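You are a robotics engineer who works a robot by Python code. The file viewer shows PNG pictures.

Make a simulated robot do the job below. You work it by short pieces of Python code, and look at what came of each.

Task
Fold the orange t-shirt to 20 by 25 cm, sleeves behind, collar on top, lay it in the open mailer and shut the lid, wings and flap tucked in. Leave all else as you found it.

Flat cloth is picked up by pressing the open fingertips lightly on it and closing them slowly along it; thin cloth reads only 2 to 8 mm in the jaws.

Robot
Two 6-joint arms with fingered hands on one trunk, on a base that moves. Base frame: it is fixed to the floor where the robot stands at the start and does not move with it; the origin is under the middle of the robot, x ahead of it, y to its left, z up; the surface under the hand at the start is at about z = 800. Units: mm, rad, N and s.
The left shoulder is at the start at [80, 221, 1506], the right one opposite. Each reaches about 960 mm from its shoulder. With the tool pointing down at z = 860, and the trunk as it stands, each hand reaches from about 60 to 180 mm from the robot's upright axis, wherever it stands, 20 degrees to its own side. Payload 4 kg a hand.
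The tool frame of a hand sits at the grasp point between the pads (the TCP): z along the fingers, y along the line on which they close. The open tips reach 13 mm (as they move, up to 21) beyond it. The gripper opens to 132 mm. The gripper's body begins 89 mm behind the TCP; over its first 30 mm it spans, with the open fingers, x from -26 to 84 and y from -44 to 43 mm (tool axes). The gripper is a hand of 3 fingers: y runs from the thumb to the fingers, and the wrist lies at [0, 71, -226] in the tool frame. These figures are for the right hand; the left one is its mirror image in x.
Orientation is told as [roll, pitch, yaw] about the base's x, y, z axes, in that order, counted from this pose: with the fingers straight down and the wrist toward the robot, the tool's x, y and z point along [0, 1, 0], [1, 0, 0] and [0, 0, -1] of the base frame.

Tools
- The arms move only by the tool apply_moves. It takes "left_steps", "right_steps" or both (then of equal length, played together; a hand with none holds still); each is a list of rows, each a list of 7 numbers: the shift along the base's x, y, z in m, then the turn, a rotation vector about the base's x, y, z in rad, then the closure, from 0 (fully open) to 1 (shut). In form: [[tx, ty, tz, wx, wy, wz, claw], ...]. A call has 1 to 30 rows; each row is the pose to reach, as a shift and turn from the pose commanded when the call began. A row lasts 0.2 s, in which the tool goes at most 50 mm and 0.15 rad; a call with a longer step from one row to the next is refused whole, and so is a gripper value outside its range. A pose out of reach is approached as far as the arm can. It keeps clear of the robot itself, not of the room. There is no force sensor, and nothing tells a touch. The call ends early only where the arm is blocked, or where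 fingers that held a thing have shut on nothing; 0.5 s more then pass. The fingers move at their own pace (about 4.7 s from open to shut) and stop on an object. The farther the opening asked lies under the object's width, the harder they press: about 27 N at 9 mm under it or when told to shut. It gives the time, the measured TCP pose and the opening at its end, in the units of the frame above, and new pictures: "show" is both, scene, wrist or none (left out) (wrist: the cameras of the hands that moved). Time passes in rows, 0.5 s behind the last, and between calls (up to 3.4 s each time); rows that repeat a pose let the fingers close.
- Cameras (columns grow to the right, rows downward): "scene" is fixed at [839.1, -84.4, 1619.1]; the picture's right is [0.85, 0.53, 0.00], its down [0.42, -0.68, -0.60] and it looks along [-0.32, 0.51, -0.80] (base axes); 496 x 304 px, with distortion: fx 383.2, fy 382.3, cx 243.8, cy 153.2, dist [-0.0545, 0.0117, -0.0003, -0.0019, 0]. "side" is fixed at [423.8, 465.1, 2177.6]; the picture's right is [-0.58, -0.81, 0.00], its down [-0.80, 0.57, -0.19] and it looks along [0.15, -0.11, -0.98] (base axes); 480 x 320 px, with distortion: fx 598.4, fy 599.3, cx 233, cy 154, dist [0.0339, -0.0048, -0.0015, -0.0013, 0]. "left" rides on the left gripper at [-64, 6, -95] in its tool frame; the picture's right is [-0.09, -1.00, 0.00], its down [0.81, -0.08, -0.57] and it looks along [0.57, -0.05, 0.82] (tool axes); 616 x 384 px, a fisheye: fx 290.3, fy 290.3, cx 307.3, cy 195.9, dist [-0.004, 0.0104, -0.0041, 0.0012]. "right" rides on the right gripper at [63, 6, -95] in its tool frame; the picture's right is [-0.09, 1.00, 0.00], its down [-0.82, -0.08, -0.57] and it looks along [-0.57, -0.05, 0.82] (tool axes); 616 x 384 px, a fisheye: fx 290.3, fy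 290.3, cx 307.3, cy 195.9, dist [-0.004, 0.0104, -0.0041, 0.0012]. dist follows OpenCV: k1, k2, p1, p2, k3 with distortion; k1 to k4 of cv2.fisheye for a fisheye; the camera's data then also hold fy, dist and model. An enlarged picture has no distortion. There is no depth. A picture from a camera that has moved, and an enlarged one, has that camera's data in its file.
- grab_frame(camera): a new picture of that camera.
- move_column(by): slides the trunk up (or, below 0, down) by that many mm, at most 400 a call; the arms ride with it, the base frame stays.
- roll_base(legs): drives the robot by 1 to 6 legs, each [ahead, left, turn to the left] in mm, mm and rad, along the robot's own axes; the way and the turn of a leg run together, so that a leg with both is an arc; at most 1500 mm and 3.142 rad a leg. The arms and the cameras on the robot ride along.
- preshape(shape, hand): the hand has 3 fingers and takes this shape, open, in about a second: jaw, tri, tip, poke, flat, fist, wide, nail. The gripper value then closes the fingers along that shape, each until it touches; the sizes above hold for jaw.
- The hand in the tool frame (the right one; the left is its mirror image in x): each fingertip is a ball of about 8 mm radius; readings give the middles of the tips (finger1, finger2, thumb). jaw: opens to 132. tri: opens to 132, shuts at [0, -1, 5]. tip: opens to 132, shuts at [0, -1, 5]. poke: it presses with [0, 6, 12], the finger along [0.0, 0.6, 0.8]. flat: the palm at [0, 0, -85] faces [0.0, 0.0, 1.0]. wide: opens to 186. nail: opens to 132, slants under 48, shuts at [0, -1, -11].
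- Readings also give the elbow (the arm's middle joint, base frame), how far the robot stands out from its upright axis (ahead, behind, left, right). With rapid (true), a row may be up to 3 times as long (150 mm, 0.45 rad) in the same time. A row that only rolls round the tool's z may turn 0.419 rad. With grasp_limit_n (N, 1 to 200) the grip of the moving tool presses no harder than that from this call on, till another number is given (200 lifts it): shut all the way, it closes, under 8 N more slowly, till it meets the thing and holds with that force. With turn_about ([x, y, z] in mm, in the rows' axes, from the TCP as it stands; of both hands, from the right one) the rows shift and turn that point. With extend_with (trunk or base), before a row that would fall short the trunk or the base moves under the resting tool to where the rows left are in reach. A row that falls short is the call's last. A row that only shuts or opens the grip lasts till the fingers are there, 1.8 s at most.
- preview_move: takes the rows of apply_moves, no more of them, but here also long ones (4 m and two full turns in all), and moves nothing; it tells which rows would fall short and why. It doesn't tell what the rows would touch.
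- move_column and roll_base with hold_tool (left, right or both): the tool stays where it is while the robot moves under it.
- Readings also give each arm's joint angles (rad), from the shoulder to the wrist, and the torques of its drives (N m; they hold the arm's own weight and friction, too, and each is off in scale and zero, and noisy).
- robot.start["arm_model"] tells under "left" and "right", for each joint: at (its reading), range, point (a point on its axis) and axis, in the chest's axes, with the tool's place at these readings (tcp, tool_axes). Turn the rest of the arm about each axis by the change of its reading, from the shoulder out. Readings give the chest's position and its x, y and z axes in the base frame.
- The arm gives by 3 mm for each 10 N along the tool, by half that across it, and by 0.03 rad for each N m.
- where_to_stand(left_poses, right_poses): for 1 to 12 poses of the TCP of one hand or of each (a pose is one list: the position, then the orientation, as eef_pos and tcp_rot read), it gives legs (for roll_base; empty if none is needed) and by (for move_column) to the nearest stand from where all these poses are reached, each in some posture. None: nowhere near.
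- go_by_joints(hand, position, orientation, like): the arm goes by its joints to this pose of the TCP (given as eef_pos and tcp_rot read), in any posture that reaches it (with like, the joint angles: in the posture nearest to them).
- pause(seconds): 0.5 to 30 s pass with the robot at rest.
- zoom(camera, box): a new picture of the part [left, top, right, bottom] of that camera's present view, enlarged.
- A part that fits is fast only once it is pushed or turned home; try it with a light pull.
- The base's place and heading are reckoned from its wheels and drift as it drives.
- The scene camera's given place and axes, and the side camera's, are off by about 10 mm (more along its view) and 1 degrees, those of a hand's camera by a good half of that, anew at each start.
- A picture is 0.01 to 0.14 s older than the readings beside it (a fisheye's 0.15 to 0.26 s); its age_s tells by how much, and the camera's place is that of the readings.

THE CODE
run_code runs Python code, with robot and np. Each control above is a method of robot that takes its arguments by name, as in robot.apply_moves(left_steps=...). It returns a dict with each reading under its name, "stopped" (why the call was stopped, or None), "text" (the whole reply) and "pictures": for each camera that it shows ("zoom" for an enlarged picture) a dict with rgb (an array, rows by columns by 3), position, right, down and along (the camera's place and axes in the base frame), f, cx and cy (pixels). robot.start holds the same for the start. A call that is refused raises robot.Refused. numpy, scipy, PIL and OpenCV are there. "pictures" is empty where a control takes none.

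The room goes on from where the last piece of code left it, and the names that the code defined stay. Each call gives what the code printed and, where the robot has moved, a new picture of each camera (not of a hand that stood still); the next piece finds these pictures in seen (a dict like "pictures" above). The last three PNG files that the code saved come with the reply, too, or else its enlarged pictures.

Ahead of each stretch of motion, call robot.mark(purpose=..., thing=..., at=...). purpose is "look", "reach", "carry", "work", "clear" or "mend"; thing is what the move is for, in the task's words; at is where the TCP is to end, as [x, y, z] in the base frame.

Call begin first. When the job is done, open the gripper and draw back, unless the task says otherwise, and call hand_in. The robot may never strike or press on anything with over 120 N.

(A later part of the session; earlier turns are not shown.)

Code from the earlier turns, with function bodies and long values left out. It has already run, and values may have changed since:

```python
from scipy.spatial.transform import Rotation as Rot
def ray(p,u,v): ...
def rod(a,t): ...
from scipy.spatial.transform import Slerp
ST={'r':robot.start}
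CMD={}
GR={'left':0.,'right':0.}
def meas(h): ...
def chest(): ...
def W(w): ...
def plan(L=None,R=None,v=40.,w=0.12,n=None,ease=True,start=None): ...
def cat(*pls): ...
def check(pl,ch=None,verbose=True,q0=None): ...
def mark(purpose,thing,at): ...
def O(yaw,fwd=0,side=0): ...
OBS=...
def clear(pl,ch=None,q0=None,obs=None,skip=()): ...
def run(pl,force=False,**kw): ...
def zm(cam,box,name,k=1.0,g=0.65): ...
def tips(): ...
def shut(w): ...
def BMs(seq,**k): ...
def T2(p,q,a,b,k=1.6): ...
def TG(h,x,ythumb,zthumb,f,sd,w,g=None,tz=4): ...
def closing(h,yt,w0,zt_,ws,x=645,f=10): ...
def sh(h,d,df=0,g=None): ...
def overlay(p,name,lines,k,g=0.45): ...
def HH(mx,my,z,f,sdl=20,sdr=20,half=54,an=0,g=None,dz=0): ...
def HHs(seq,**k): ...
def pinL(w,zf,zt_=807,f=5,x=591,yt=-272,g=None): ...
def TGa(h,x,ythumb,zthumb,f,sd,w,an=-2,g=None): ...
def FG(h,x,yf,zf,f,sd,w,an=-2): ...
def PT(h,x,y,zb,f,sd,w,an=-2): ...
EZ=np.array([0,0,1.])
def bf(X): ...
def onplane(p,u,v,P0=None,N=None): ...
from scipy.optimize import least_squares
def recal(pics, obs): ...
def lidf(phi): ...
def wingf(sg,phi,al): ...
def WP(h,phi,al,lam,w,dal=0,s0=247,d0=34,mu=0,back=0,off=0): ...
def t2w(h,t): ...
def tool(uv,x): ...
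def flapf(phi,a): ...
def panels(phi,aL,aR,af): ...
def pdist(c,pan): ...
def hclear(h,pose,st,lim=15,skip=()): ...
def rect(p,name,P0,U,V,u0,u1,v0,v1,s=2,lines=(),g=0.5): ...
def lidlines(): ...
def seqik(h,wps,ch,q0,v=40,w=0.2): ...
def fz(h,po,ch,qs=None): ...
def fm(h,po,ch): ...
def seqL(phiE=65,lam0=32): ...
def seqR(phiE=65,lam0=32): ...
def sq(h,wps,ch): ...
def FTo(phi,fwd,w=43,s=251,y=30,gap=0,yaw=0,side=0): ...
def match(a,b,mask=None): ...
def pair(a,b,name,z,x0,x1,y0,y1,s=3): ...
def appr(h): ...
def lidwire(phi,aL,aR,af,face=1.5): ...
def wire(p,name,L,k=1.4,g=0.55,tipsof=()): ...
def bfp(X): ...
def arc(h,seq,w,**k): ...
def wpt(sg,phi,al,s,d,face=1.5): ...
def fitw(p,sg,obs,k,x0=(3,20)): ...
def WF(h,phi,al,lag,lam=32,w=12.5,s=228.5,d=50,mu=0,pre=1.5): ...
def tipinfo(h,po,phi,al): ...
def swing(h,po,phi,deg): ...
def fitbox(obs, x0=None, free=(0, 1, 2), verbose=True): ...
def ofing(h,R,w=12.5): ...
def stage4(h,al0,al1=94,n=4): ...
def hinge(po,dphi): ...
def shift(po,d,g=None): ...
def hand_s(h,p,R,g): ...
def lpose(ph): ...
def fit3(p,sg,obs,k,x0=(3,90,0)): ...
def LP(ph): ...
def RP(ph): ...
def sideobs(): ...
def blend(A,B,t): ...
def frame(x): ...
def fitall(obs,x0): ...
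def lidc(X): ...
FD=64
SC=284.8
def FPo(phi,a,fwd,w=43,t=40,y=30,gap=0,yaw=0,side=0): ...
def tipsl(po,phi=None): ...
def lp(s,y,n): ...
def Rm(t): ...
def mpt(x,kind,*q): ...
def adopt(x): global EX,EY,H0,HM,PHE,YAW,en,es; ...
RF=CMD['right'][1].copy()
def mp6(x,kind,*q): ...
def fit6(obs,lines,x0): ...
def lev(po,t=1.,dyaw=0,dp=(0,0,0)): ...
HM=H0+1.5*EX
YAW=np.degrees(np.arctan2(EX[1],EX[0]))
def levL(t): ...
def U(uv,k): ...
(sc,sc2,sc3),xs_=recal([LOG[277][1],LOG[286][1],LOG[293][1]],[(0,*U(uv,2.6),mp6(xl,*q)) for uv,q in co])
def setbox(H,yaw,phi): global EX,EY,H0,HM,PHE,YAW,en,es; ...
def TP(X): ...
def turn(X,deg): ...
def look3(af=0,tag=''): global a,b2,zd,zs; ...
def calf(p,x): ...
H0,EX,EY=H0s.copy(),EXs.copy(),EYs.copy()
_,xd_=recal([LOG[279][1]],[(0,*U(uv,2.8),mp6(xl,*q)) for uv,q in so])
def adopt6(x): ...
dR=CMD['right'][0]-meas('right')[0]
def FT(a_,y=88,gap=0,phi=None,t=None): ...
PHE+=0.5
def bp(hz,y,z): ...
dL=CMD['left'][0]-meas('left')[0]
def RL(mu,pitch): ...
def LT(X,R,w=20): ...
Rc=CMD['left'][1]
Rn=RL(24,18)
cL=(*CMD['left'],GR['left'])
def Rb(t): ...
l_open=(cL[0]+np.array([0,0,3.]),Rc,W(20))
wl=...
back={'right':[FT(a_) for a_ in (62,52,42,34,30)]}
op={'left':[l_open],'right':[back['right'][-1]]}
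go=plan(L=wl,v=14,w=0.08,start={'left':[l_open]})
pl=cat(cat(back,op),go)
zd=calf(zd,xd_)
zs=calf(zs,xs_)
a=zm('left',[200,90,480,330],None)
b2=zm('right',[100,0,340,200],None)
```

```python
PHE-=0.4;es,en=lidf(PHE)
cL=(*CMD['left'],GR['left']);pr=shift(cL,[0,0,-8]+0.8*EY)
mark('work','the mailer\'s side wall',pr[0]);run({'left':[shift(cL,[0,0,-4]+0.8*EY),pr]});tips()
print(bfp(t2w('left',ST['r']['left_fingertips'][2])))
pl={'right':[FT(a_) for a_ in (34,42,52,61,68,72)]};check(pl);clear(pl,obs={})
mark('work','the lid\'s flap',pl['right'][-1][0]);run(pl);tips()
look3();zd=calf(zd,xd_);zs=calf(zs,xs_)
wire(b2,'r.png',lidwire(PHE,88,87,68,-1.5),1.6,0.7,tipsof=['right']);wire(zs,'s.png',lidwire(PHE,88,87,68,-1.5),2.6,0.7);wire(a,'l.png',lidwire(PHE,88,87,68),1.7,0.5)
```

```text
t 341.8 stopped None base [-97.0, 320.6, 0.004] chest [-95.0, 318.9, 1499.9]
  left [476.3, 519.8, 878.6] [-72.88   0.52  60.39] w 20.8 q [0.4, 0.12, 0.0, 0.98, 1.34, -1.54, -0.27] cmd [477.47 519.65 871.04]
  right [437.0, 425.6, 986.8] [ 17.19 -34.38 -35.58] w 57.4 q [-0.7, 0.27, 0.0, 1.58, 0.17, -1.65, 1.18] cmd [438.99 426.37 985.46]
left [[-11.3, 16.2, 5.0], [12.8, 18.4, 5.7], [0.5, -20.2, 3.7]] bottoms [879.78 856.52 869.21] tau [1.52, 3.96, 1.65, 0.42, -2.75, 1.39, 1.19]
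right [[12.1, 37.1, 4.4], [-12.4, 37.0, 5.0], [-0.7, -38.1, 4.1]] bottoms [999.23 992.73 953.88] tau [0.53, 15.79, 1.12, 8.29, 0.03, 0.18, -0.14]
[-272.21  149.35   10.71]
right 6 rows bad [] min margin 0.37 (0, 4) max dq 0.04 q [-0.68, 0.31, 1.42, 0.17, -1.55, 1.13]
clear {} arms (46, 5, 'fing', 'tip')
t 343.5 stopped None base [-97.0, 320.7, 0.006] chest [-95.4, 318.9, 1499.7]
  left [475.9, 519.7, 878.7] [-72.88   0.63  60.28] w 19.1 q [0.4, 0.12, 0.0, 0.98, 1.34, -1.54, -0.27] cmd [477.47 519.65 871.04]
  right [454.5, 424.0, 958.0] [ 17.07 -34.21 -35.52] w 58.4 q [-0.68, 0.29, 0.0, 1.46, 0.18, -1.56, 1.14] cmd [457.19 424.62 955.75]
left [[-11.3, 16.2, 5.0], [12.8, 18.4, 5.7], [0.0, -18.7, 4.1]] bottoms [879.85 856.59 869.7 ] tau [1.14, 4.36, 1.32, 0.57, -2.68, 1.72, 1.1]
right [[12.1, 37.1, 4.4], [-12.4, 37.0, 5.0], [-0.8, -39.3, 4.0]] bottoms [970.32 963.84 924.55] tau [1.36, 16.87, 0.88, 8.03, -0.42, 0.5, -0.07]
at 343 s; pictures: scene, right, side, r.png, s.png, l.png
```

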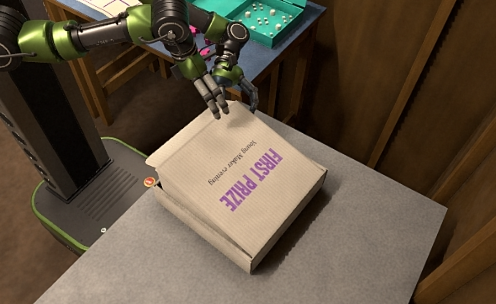

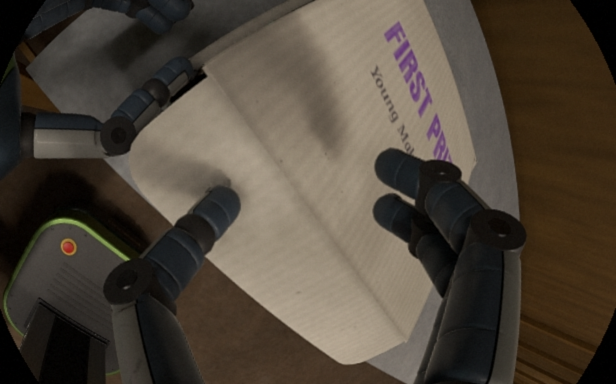

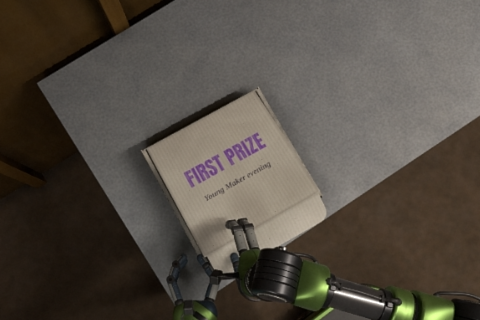

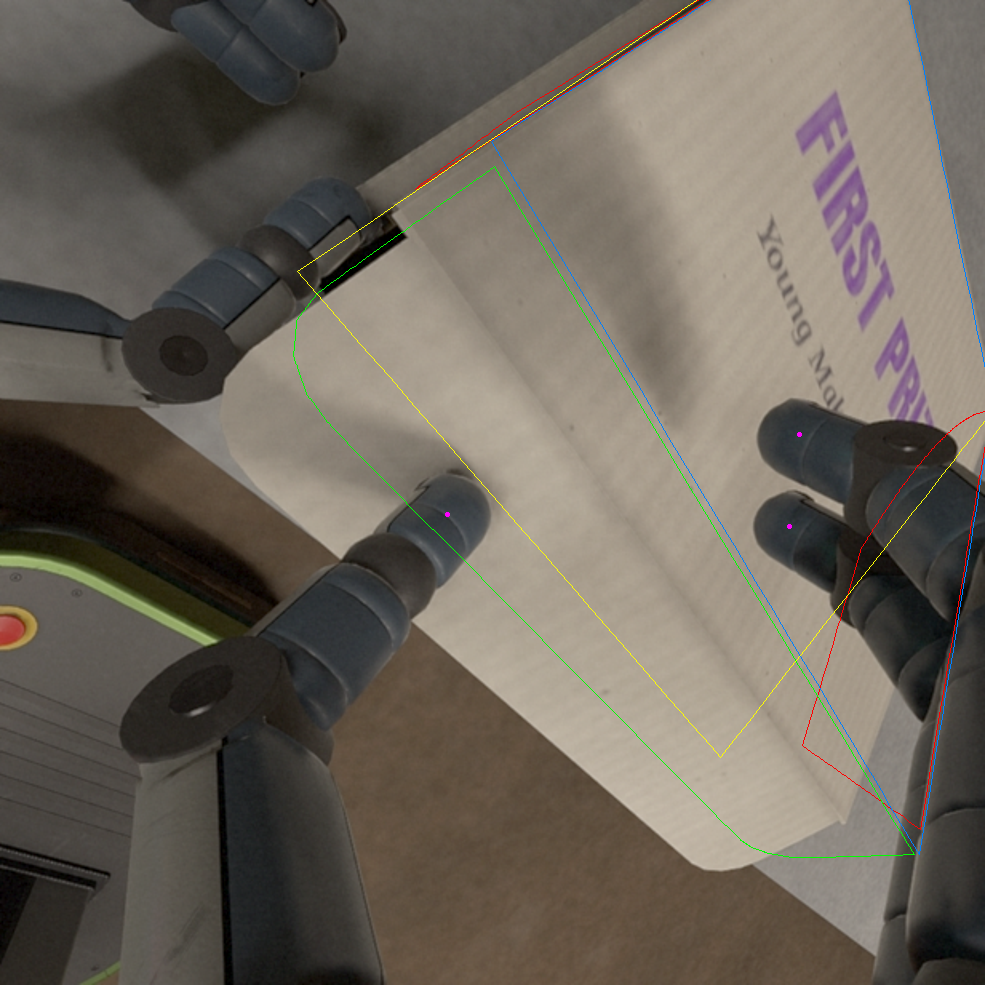

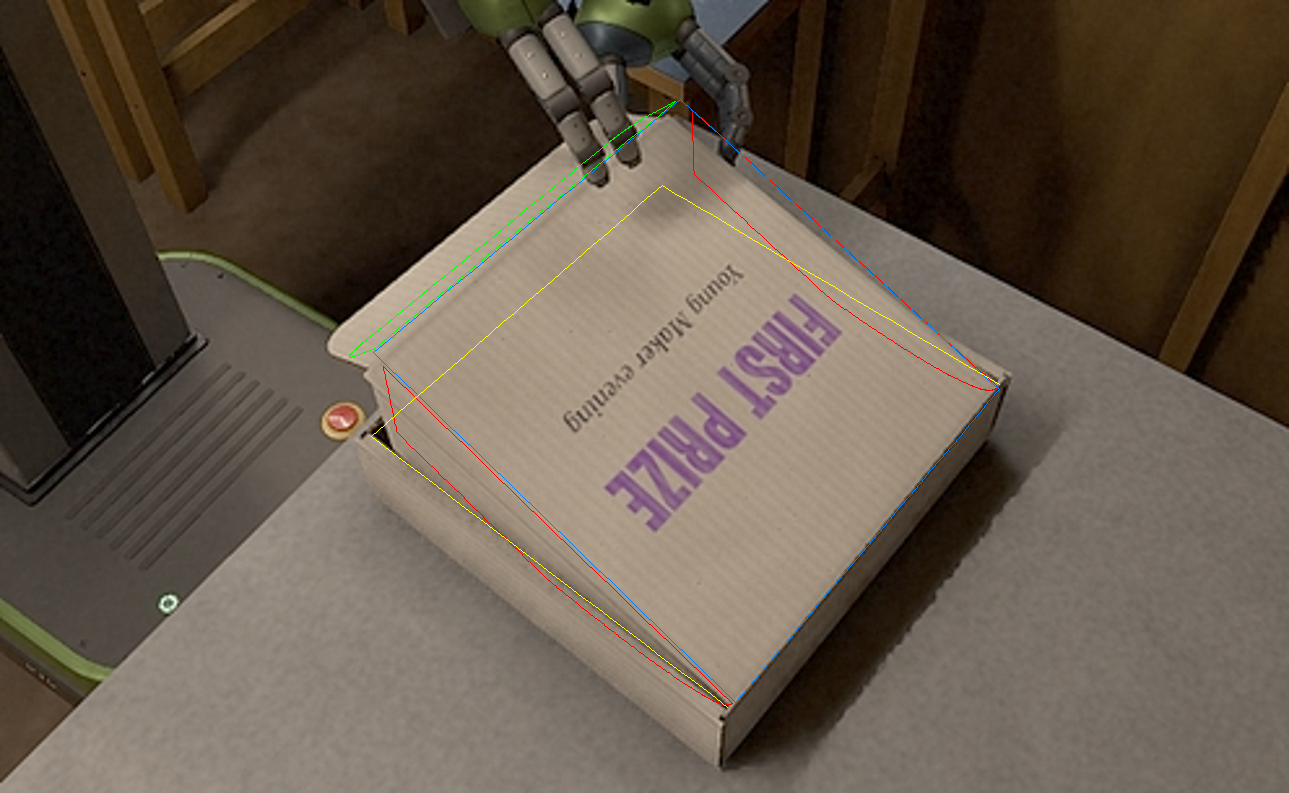

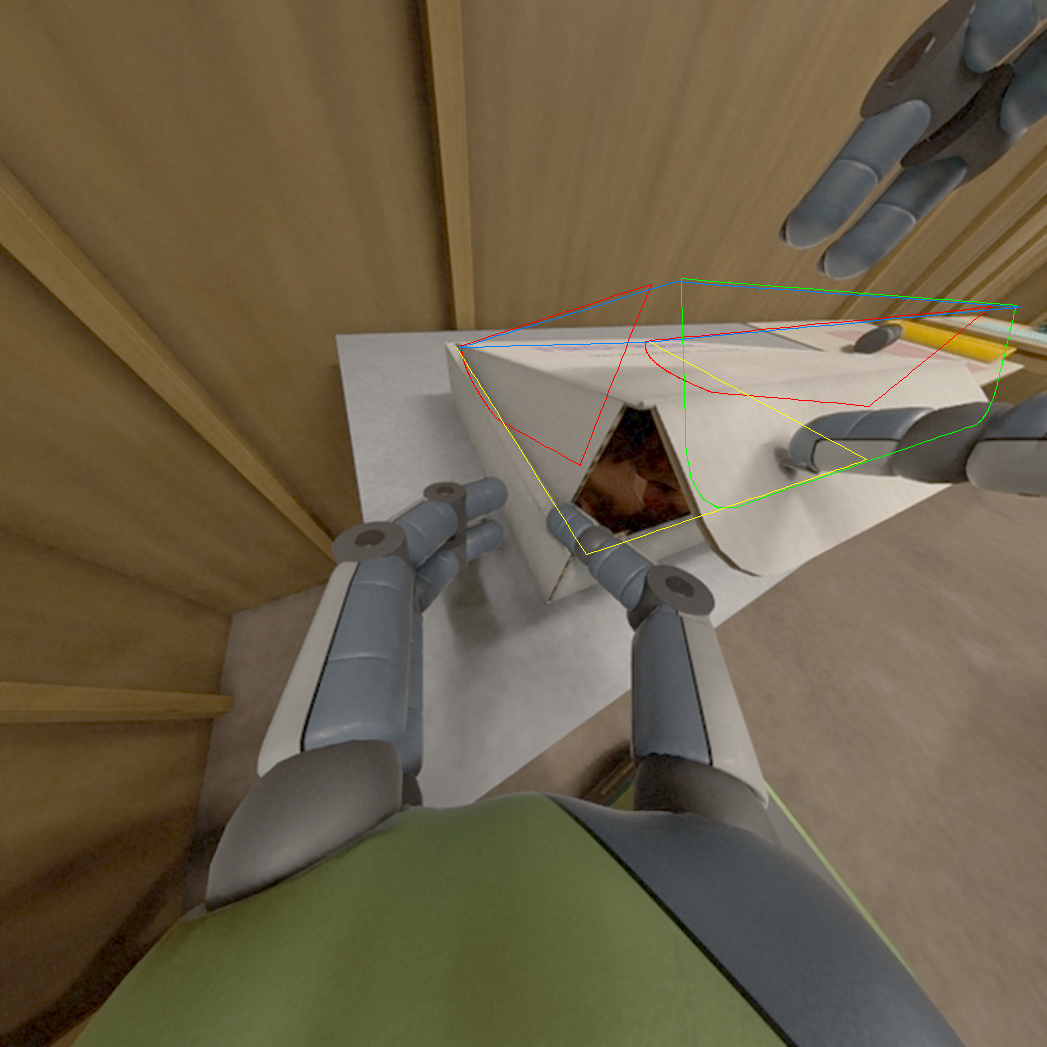

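```python
WOUT=np.array([(1,0)]+[(s,63*np.sqrt(s/122)) for s in (3,8,15,30,50,70,95,122)]+[(251,63),(275,0)],np.float32)
def fit2(obs,lines,x0):
    def full(x): return [0,0,0,0,0,0,x[0],88,x[1]]
    def res(x):
        x=full(x);r=[]
        for p,k,uv,kind,*q in obs:
            X=mp6(x,kind,*q);C,dr=ray(p,*U(uv,k));r+=list(((X-C)-((X-C)@dr)*dr)/(1+np.linalg.norm(X-C)/150))
        for p,k,uv,A,B in lines:
            A=mp6(x,*A);B=mp6(x,*B);C,dr=ray(p,*U(uv,k));n=np.cross(dr,B-A);r.append((A-C)@n/np.linalg.norm(n)/2)
        return np.array(r)
    s=least_squares(res,x0);print('phi,a',s.x.round(1),'res',s.fun.round(1));return s.x
x2_=fit2([(b2,1.6,(395,211),'l',284.8,140,-1.5),(b2,1.6,(843,824),'l',284.8,-140,-1.5),(a,1.7,(641,404),'l',284,140,0)],
 [(b2,1.6,uv,('f',-100,64,-1.5),('f',100,64,-1.5)) for uv in [(290,518),(450,656),(680,855)]]+[(a,1.7,uv,('f',-100,64,-1.5),('f',100,64,-1.5)) for uv in [(800,562),(940,490)]],[76,45])
def side2(X): v=bfp(X);return np.array([-v[0],v[1],v[2]]).round(1)
print('thumb',side2(t2w('right',ST['r']['right_fingertips'][2])))
def Ept(phi,a_,y=80,face=0):
    es_,en_=lidf(phi);ef,nf=flapf(phi,a_);return HM+SC*es_+y*EY+FD*ef+face*nf
print('edge now',side2(Ept(*x2_)),'at 30',side2(Ept(x2_[0],30)),side2(Ept(x2_[0]-2,28)))
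for fwd,yaw,w in ((60,-22,82),(62,-15,78),(58,-20,88)):
    R2=rod([0,0,1],np.radians(YAW))@O(yaw,fwd,0)
    def T2_(X): return (X-R2@np.array([0,-(w/2+8.5),4.]),R2,W(w))
    print(fwd,yaw,w)
    for ph,a_ in ((75,30),(74.5,50),(74,70),(73.5,85),(73,100)):
        po=T2_(Ept(ph,a_,face=-1)-8*EX-1.2*EZ);print('  ',a_,side2(Ept(ph,a_)),tipsl(po,ph),hclear('right',po,(ph,88,87,a_),lim=12,skip=[('flap','thtip')]),fm('right',po,chest()))
```

```text
phi,a [75.9 44.1] res [ 0.6  0.2  0.2  0.1 -0.2  0.5 -0.1  0.2 -0.4  0.2  0.2  0.4 -0.4 -0.5]
thumb [305.5  87.2  66.1]
edge now [330.1  80.   37.4] at 30 [336.3  80.   51.9] [334.7  80.   65.8]
60 -22 82
   30 [335.4  80.   57.1] [(322.9, 54.2, -58.1), (325.2, 32.0, -49.4), (348.1, 80.0, 34.4)] {'flap': (5.2, 'thd')} 0.734
   50 [325.7  80.   39.9] [(309.6, 54.2, -41.0), (311.9, 32.0, -32.3), (334.1, 80.0, 51.7)] {'flap': (5.5, 'thd')} 0.784
   70 [309.9  80.   26.7] [(291.3, 54.2, -29.7), (293.5, 32.0, -21.0), (315.0, 80.0, 63.2)] {'flap': (5.7, 'thd')} 0.834
   85 [295.   80.   21.3] [(275.8, 54.2, -26.0), (277.9, 32.0, -17.2), (298.7, 80.0, 67.1)] {'lid': (7.7, 'f2tip'), 'flap': (5.8, 'thd')} 0.864
   100 [278.7  80.   19.7] [(259.9, 54.2, -26.6), (262.0, 32.0, -17.8), (282.0, 80.0, 66.7)] {'lid': (8.3, 'f2tip'), 'flap': (5.9, 'thd'), 'front': (9.0, 'thtip')} 0.884
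62 -15 78
   30 [335.4  80.   57.1] [(326.4, 67.1, -57.5), (327.8, 44.0, -51.4), (348.1, 80.0, 34.4)] {'flap': (5.3, 'thd')} 0.684
   50 [325.7  80.   39.9] [(313.2, 67.1, -40.4), (314.5, 44.0, -34.3), (334.1, 80.0, 51.7)] {'flap': (5.6, 'thd')} 0.734
   70 [309.9  80.   26.7] [(294.9, 67.1, -29.1), (296.2, 44.0, -23.0), (315.0, 80.0, 63.2)] {'flap': (5.8, 'thd')} 0.794
   85 [295.   80.   21.3] [(279.4, 67.1, -25.3), (280.6, 44.0, -19.2), (298.7, 80.0, 67.1)] {'lid': (9.7, 'f2tip'), 'flap': (5.9, 'thd')} 0.814
   100 [278.7  80.   19.7] [(263.5, 67.1, -25.9), (264.7, 44.0, -19.8), (282.0, 80.0, 66.7)] {'lid': (10.3, 'f2tip'), 'flap': (6.0, 'thd'), 'front': (9.0, 'thtip')} 0.844
58 -20 88
   30 [335.4  80.   57.1] [(317.8, 55.5, -63.3), (320.2, 33.0, -55.5), (348.1, 80.0, 34.4)] {'flap': (5.1, 'thd')} 0.674
   50 [325.7  80.   39.9] [(304.6, 55.5, -46.3), (306.9, 33.0, -38.4), (334.1, 80.0, 51.7)] {'flap': (5.4, 'thd')} 0.724
   70 [309.9  80.   26.7] [(286.3, 55.5, -35.0), (288.6, 33.0, -27.2), (315.0, 80.0, 63.2)] {'flap': (5.6, 'thd')} 0.774
   85 [295.   80.   21.3] [(270.9, 55.5, -31.4), (273.1, 33.0, -23.4), (298.7, 80.0, 67.1)] {'flap': (5.7, 'thd')} 0.804
   100 [278.7  80.   19.7] [(255.0, 55.5, -32.0), (257.1, 33.0, -24.1), (282.0, 80.0, 66.7)] {'flap': (5.7, 'thd'), 'front': (8.9, 'thtip')} 0.824
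at 343 s; pictures: none, as the robot has not moved
```

```python
PHE=float(x2_[0]);es,en=lidf(PHE)
R2=rod([0,0,1],np.radians(YAW))@O(-18,60,0);W2=82
def TT(X,R=None,w=None):
    R=R2 if R is None else R;w=W2 if w is None else w
    return (X-R@np.array([0,-(w/2+8.7),4.])+dR,R,W(w))
def Rr_(t): return Slerp([0,1],Rot.from_matrix([RF,R2]))(t).as_matrix()
wp=[TT(bp(*X),Rr_(t),58+(W2-58)*t) for X,t in (((312,86,80),0.1),((334,84,83),0.45),((352,82,74),0.8),((354,80,60),1))]
pl=plan(R=wp,v=13,w=0.07);check(pl);clear(pl,obs={})
print([min([v+(k,) for k,v in hclear('right',shift(po,-dR),(PHE-1.5,88,87,30),lim=40).items()]+[(40,)])[0] for po in pl['right']])
mark('mend','the lid\'s flap',wp[-1][0]);run(pl);tips()
a=zm('left',[330,0,616,230],None);b2=zm('right',[60,20,420,370],None)
wire(b2,'r.png',lidwire(PHE,88,87,30,-1.5),1.7,0.7,tipsof=['right']);wire(a,'l.png',lidwire(PHE,88,87,30,-1.5),1.7,0.55,tipsof=['right'])
print('thumb',side2(t2w('right',ST['r']['right_fingertips'][2])))
```

```text
right 9 rows bad [] min margin 0.44 (1, 4) max dq 0.06 q [-0.89, 0.07, 1.64, -0.2, -1.34, 1.21]
clear {} arms (49, 0, 'fing', 'tip')
[-9.0, -1.4, 5.3, 9.2, 10.9, 9.9, 11.0, 8.9, 9.2]
t 345.8 stopped None base [-97.0, 320.7, 0.006] chest [-95.2, 318.8, 1499.7]
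  left [476.1, 519.7, 878.7] [-72.82   0.52  60.28] w 20.1 q [0.4, 0.12, 0.0, 0.98, 1.34, -1.54, -0.27] cmd [477.47 519.65 871.04]
  right [399.6, 421.6, 969.8] [ 28.48 -55.29 -38.79] w 80.5 q [-0.89, 0.06, 0.0, 1.66, -0.2, -1.34, 1.21] cmd [401.44 422.18 968.02]
left [[-11.3, 16.2, 5.0], [12.8, 18.4, 5.7], [0.0, -18.7, 4.1]] bottoms [879.87 856.62 869.66] tau [1.16, 3.5, 1.32, 0.72, -2.61, 1.54, 1.11]
right [[11.4, 48.2, 4.9], [-11.4, 47.5, 4.4], [0.6, -49.9, 3.6]] bottoms [1002.07  995.55  919.14] tau [-0.11, 10.82, 0.02, 8.27, -0.45, 0.45, 0.04]
thumb [354.5  80.3  60.6]
at 346 s; pictures: scene, right, side, r.png, l.png
```

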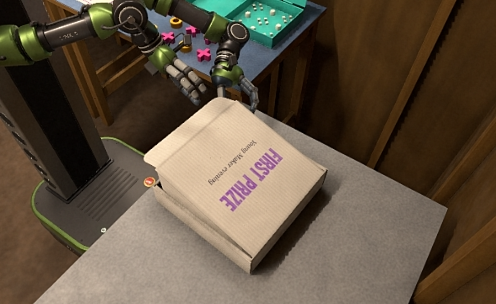

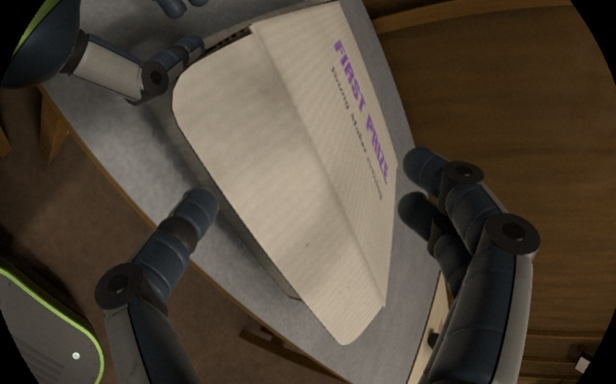

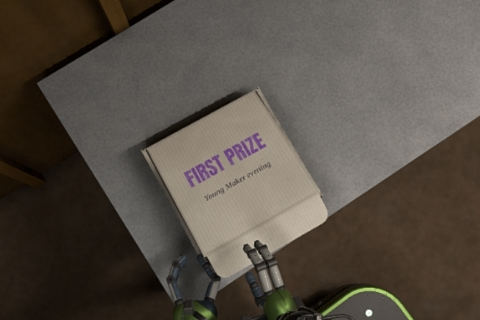

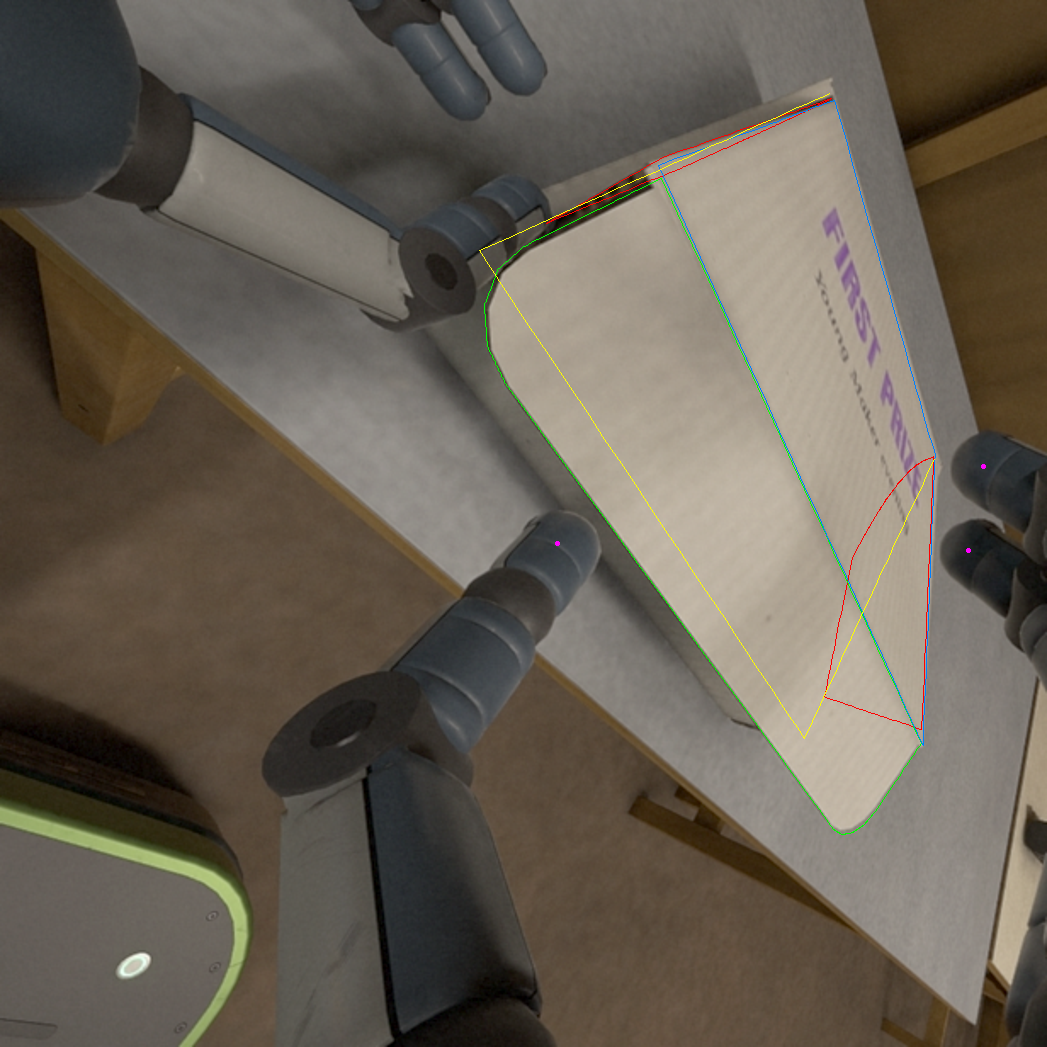

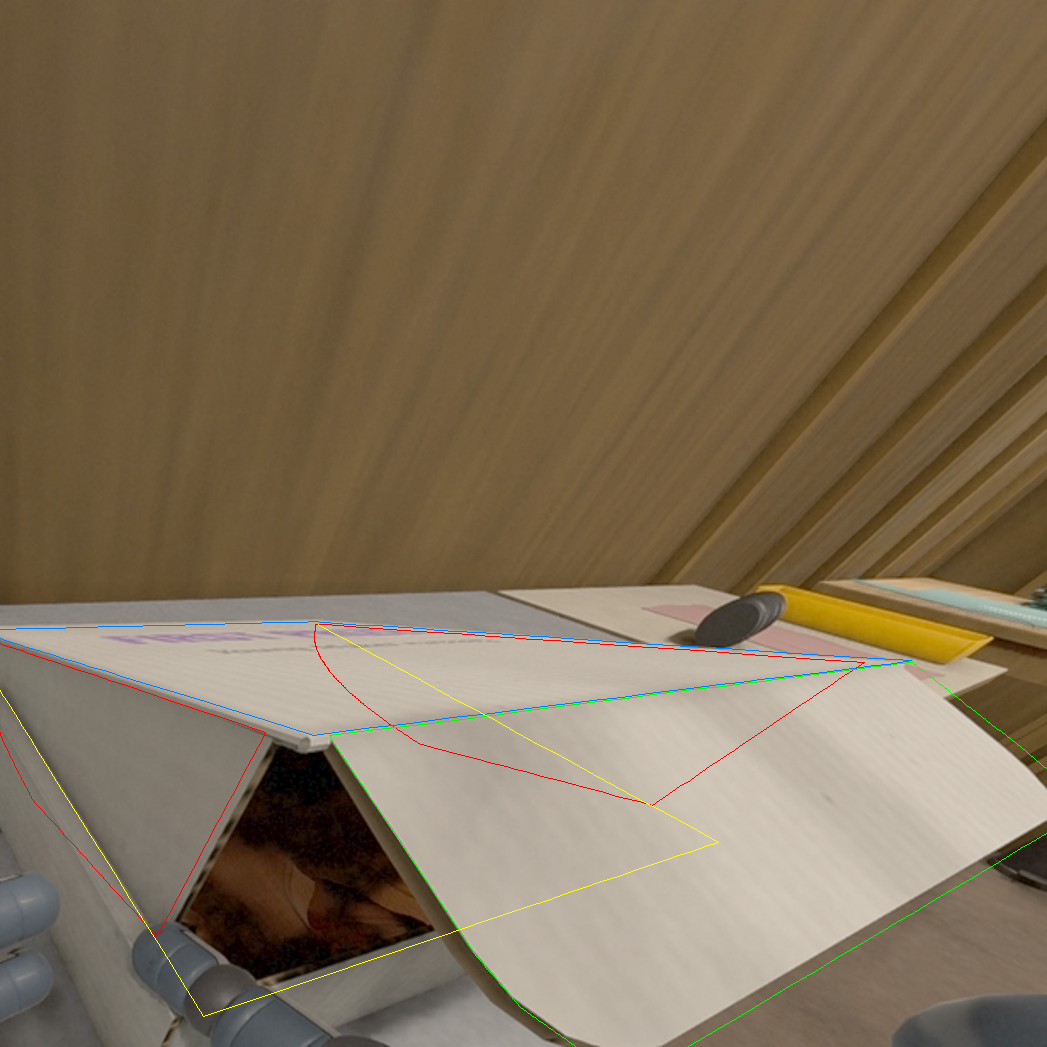

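```python
a4=zm('left',[470,150,616,290],None);wire(a4,'l.png',lidwire(PHE,88,87,30,-1.5),1.5,0.6,tipsof=['right'])
b4=zm('right',[150,130,290,270],None);wire(b4,'r.png',lidwire(PHE,88,87,30,-1.5),1.5,0.7,tipsof=['right'])
def edgefit(pts):
    def res(x):
        A=bp(x[0],0,x[1]);r=[]
        for p,k,uv in pts:
            C,dr=ray(p,*U(uv,k));n=np.cross(dr,EY);r.append((A-C)@n/np.linalg.norm(n))
        return r
    s=least_squares(res,[335,50]);return s.x.round(1),np.round(s.fun,1)
print(edgefit([(a,1.7,(800,958)),(a,1.7,(1000,845)),(b2,1.7,(560,455)),(b2,1.7,(700,648))]),side2(Ept(PHE,30,face=-1.5)))
print(side2(a['position']),side2(b2['position']))
```

```text
(array([334.3,  49.3]), array([ 0.1, -0.1, -0.2,  0.2])) [336.7  80.   53.3]
[328.8 205.9 103.8] [404.6 129.7 176.7]
at 346 s; pictures: l.png, r.png
```

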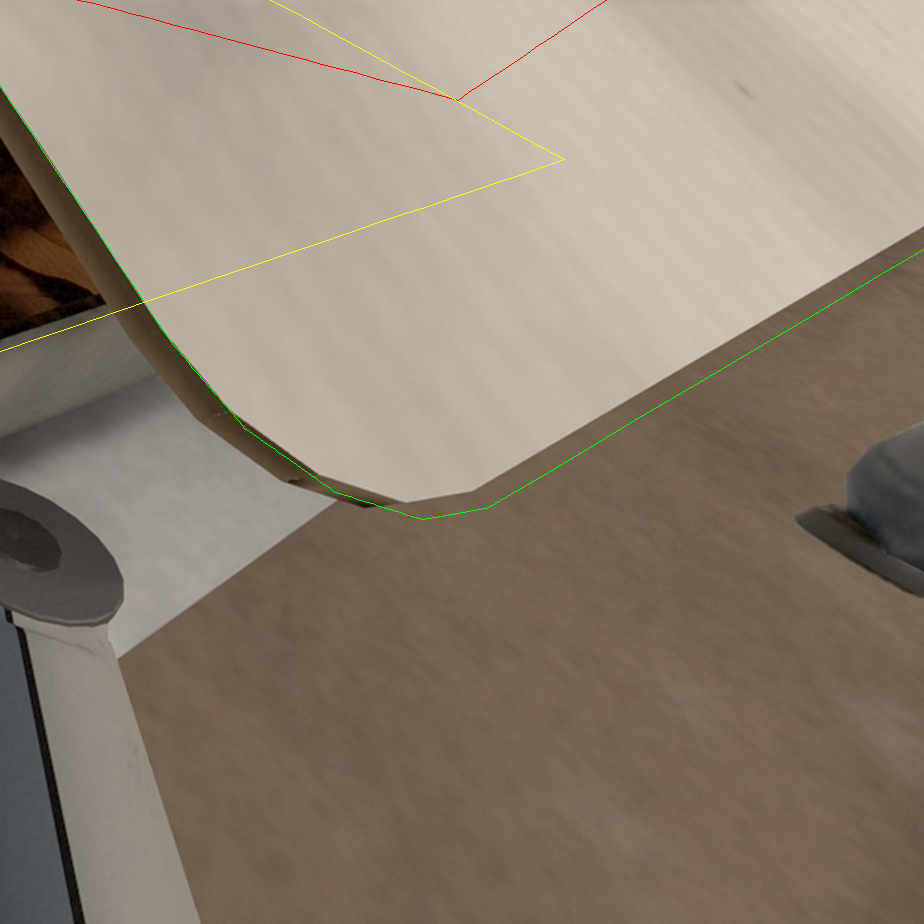

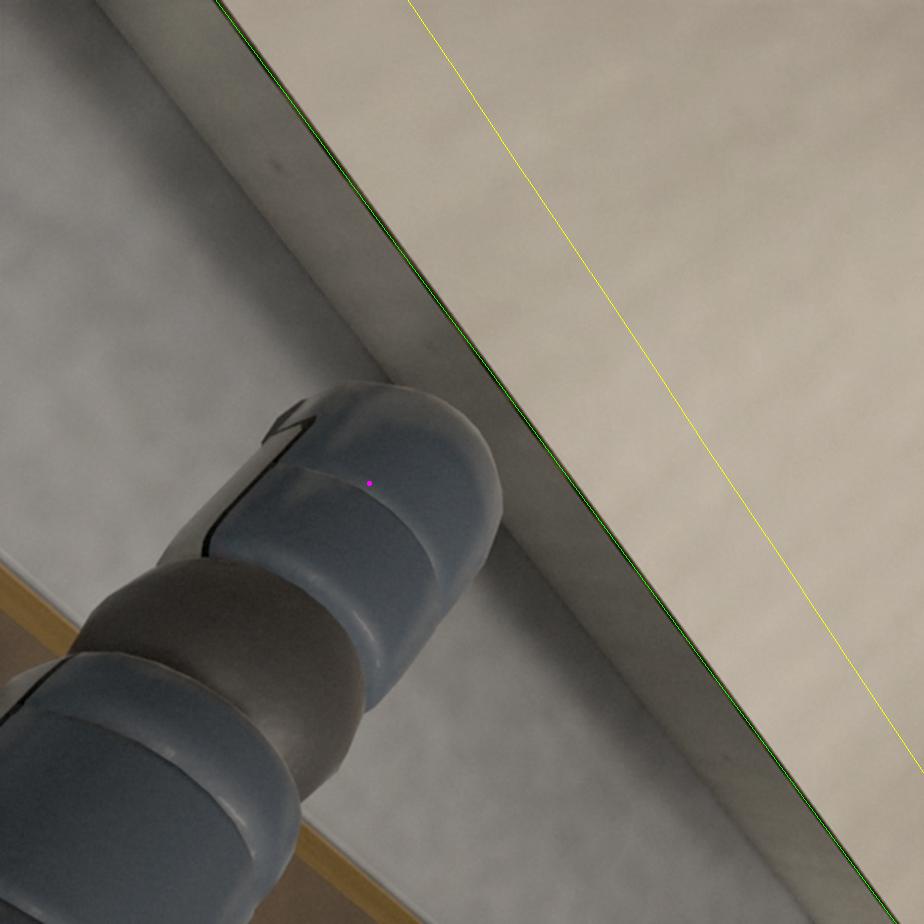

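```python
dR=CMD['right'][0]-meas('right')[0];FD=63.2
def phiA(a_): return PHE-3.4*np.clip((a_-32)/50,0,1)
def EB(a_,ph=None): return Ept(phiA(a_) if ph is None else ph,a_,face=-1.5)-7.6*EX-2.5*EZ
print([side2(EB(a_)) for a_ in (32,45,60,75,90,102)])
pl={'right':[TT(bp(351,80,54)),TT(bp(347,80,49.5))]+[TT(EB(a_)) for a_ in (32,38,46,54,62,68)]};check(pl)
mark('work','the lid\'s flap',pl['right'][-1][0]);run(pl);tips()
a=zm('left',[330,60,616,330],None);b2=zm('right',[60,20,420,370],None)
wire(b2,'r.png',lidwire(phiA(68),88,87,68,-1.5),1.7,0.7,tipsof=['right']);wire(a,'l.png',lidwire(phiA(68),88,87,68,-1.5),1.7,0.55,tipsof=['right'])
print('thumb',side2(t2w('right',ST['r']['right_fingertips'][2])),side2(EB(68)))
```

```text
[array([342.9,  80. ,  48.9]), array([336.7,  80. ,  40.8]), array([326.4,  80. ,  33.2]), array([313.2,  80. ,  28.1]), array([298.2,  80. ,  23.3]), array([285.3,  80. ,  20.4])]
right 8 rows bad [] min margin 0.69 (0, 4) max dq 0.05 q [-0.82, 0.13, 1.48, -0.18, -1.23, 1.16]
t 348.4 stopped None base [-97.0, 320.7, 0.006] chest [-95.1, 318.8, 1499.7]
  left [476.0, 519.7, 878.7] [-72.82   0.52  60.28] w 19.5 q [0.4, 0.12, 0.0, 0.98, 1.34, -1.54, -0.27] cmd [477.47 519.65 871.04]
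  right [434.5, 418.4, 939.5] [ 28.42 -55.29 -38.79] w 80.9 q [-0.82, 0.11, 0.0, 1.51, -0.18, -1.24, 1.16] cmd [435.85 419.41 937.8 ]
left [[-11.3, 16.2, 5.0], [12.8, 18.4, 5.7], [0.0, -18.7, 4.1]] bottoms [879.87 856.62 869.66] tau [0.93, 4.02, 1.54, 0.25, -2.74, 1.57, 1.13]
right [[11.4, 48.2, 4.9], [-11.4, 47.5, 4.4], [0.6, -49.9, 3.6]] bottoms [971.76 965.25 888.84] tau [-0.6, 12.53, 0.25, 7.96, -0.27, 0.32, 0.04]
thumb [319.5  80.4  30.3] [319.7  80.   30.1]
at 348 s; pictures: scene, right, side, r.png, l.png
```

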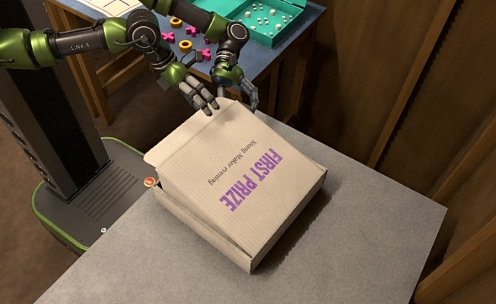

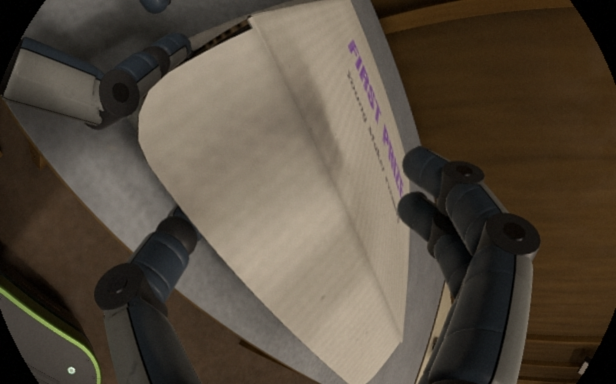

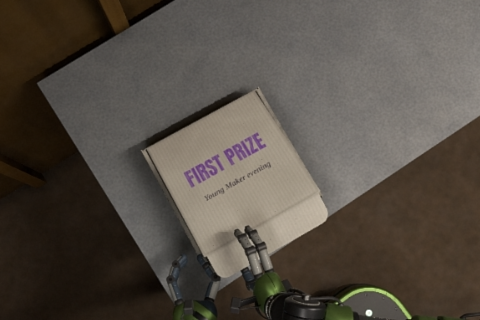

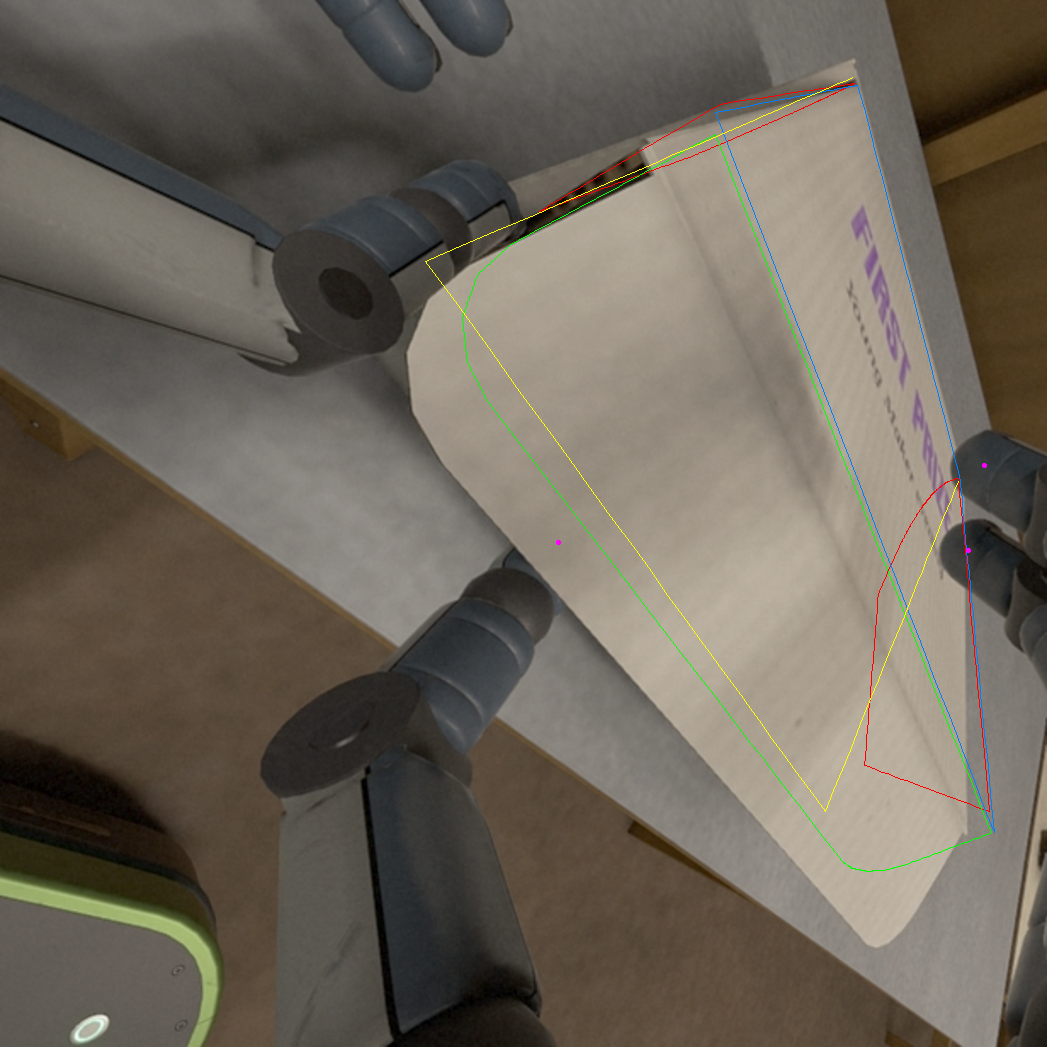

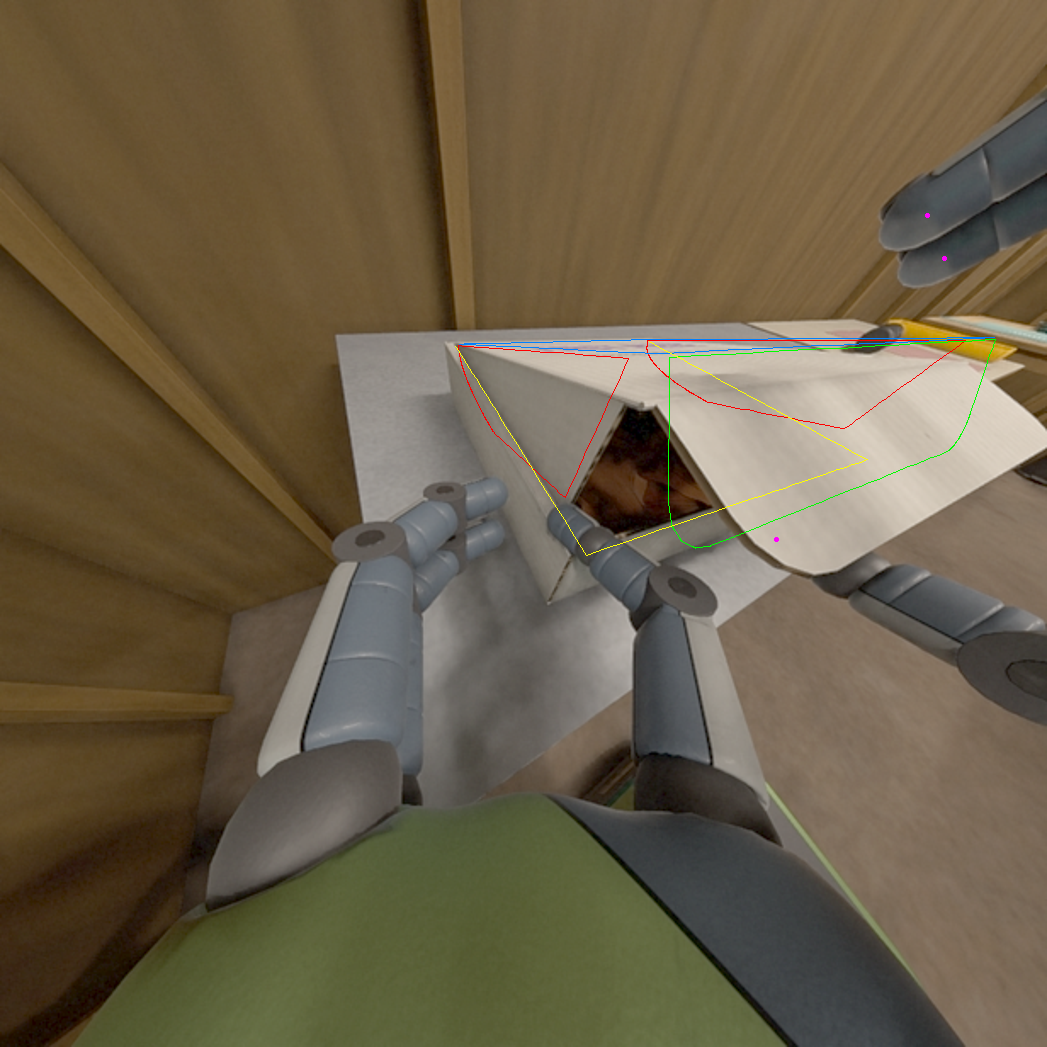

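```python
wp=[TT(bp(*X)) for X in ((319.5,80,42),(318,80,62),(315,80,82),(318,80,86),(334,80,86),(346,80,90),(348,80,96))]
pl=plan(R=wp,v=11);check(pl);clear(pl,obs={})
mark('mend','the lid',wp[-1][0]);run(pl);tips()
a=zm('left',[330,0,616,230],None);b2=zm('right',[60,20,420,370],None)
wire(b2,'r.png',lidwire(69.5,88,87,30,-1.5),1.7,0.7,tipsof=['right']);wire(a,'l.png',lidwire(69.5,88,87,30,-1.5),1.7,0.55,tipsof=['right'])
print('thumb',side2(t2w('right',ST['r']['right_fingertips'][2])))
```

```text
right 11 rows bad [] min margin 0.57 (10, 4) max dq 0.03 q [-0.88, 0.09, 1.72, -0.19, -1.44, 1.18]
clear {} arms (40, 0, 'fing', 'tip')
t 351.1 stopped None base [-96.9, 320.7, 0.006] chest [-95.1, 318.7, 1499.7]
  left [476.3, 519.6, 878.6] [-72.82   0.52  60.28] w 20.8 q [0.4, 0.12, 0.0, 0.98, 1.34, -1.54, -0.27] cmd [477.47 519.65 871.04]
  right [406.5, 421.4, 1005.1] [ 28.42 -55.29 -38.79] w 80.9 q [-0.88, 0.08, 0.0, 1.74, -0.19, -1.44, 1.18] cmd [ 407.64  422.12 1003.65]
left [[-11.3, 16.2, 5.0], [12.8, 18.4, 5.7], [0.0, -18.7, 4.1]] bottoms [879.77 856.52 869.56] tau [1.24, 2.99, 1.41, 0.66, -2.63, 1.49, 1.18]
right [[11.4, 48.2, 4.9], [-11.4, 47.5, 4.4], [0.6, -49.9, 3.6]] bottoms [1037.36 1030.85  954.44] tau [-0.74, 11.8, -0.15, 8.68, -0.36, 0.22, 0.06]
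thumb [347.7  80.7  95.9]
at 351 s; pictures: scene, right, side, r.png, l.png
```

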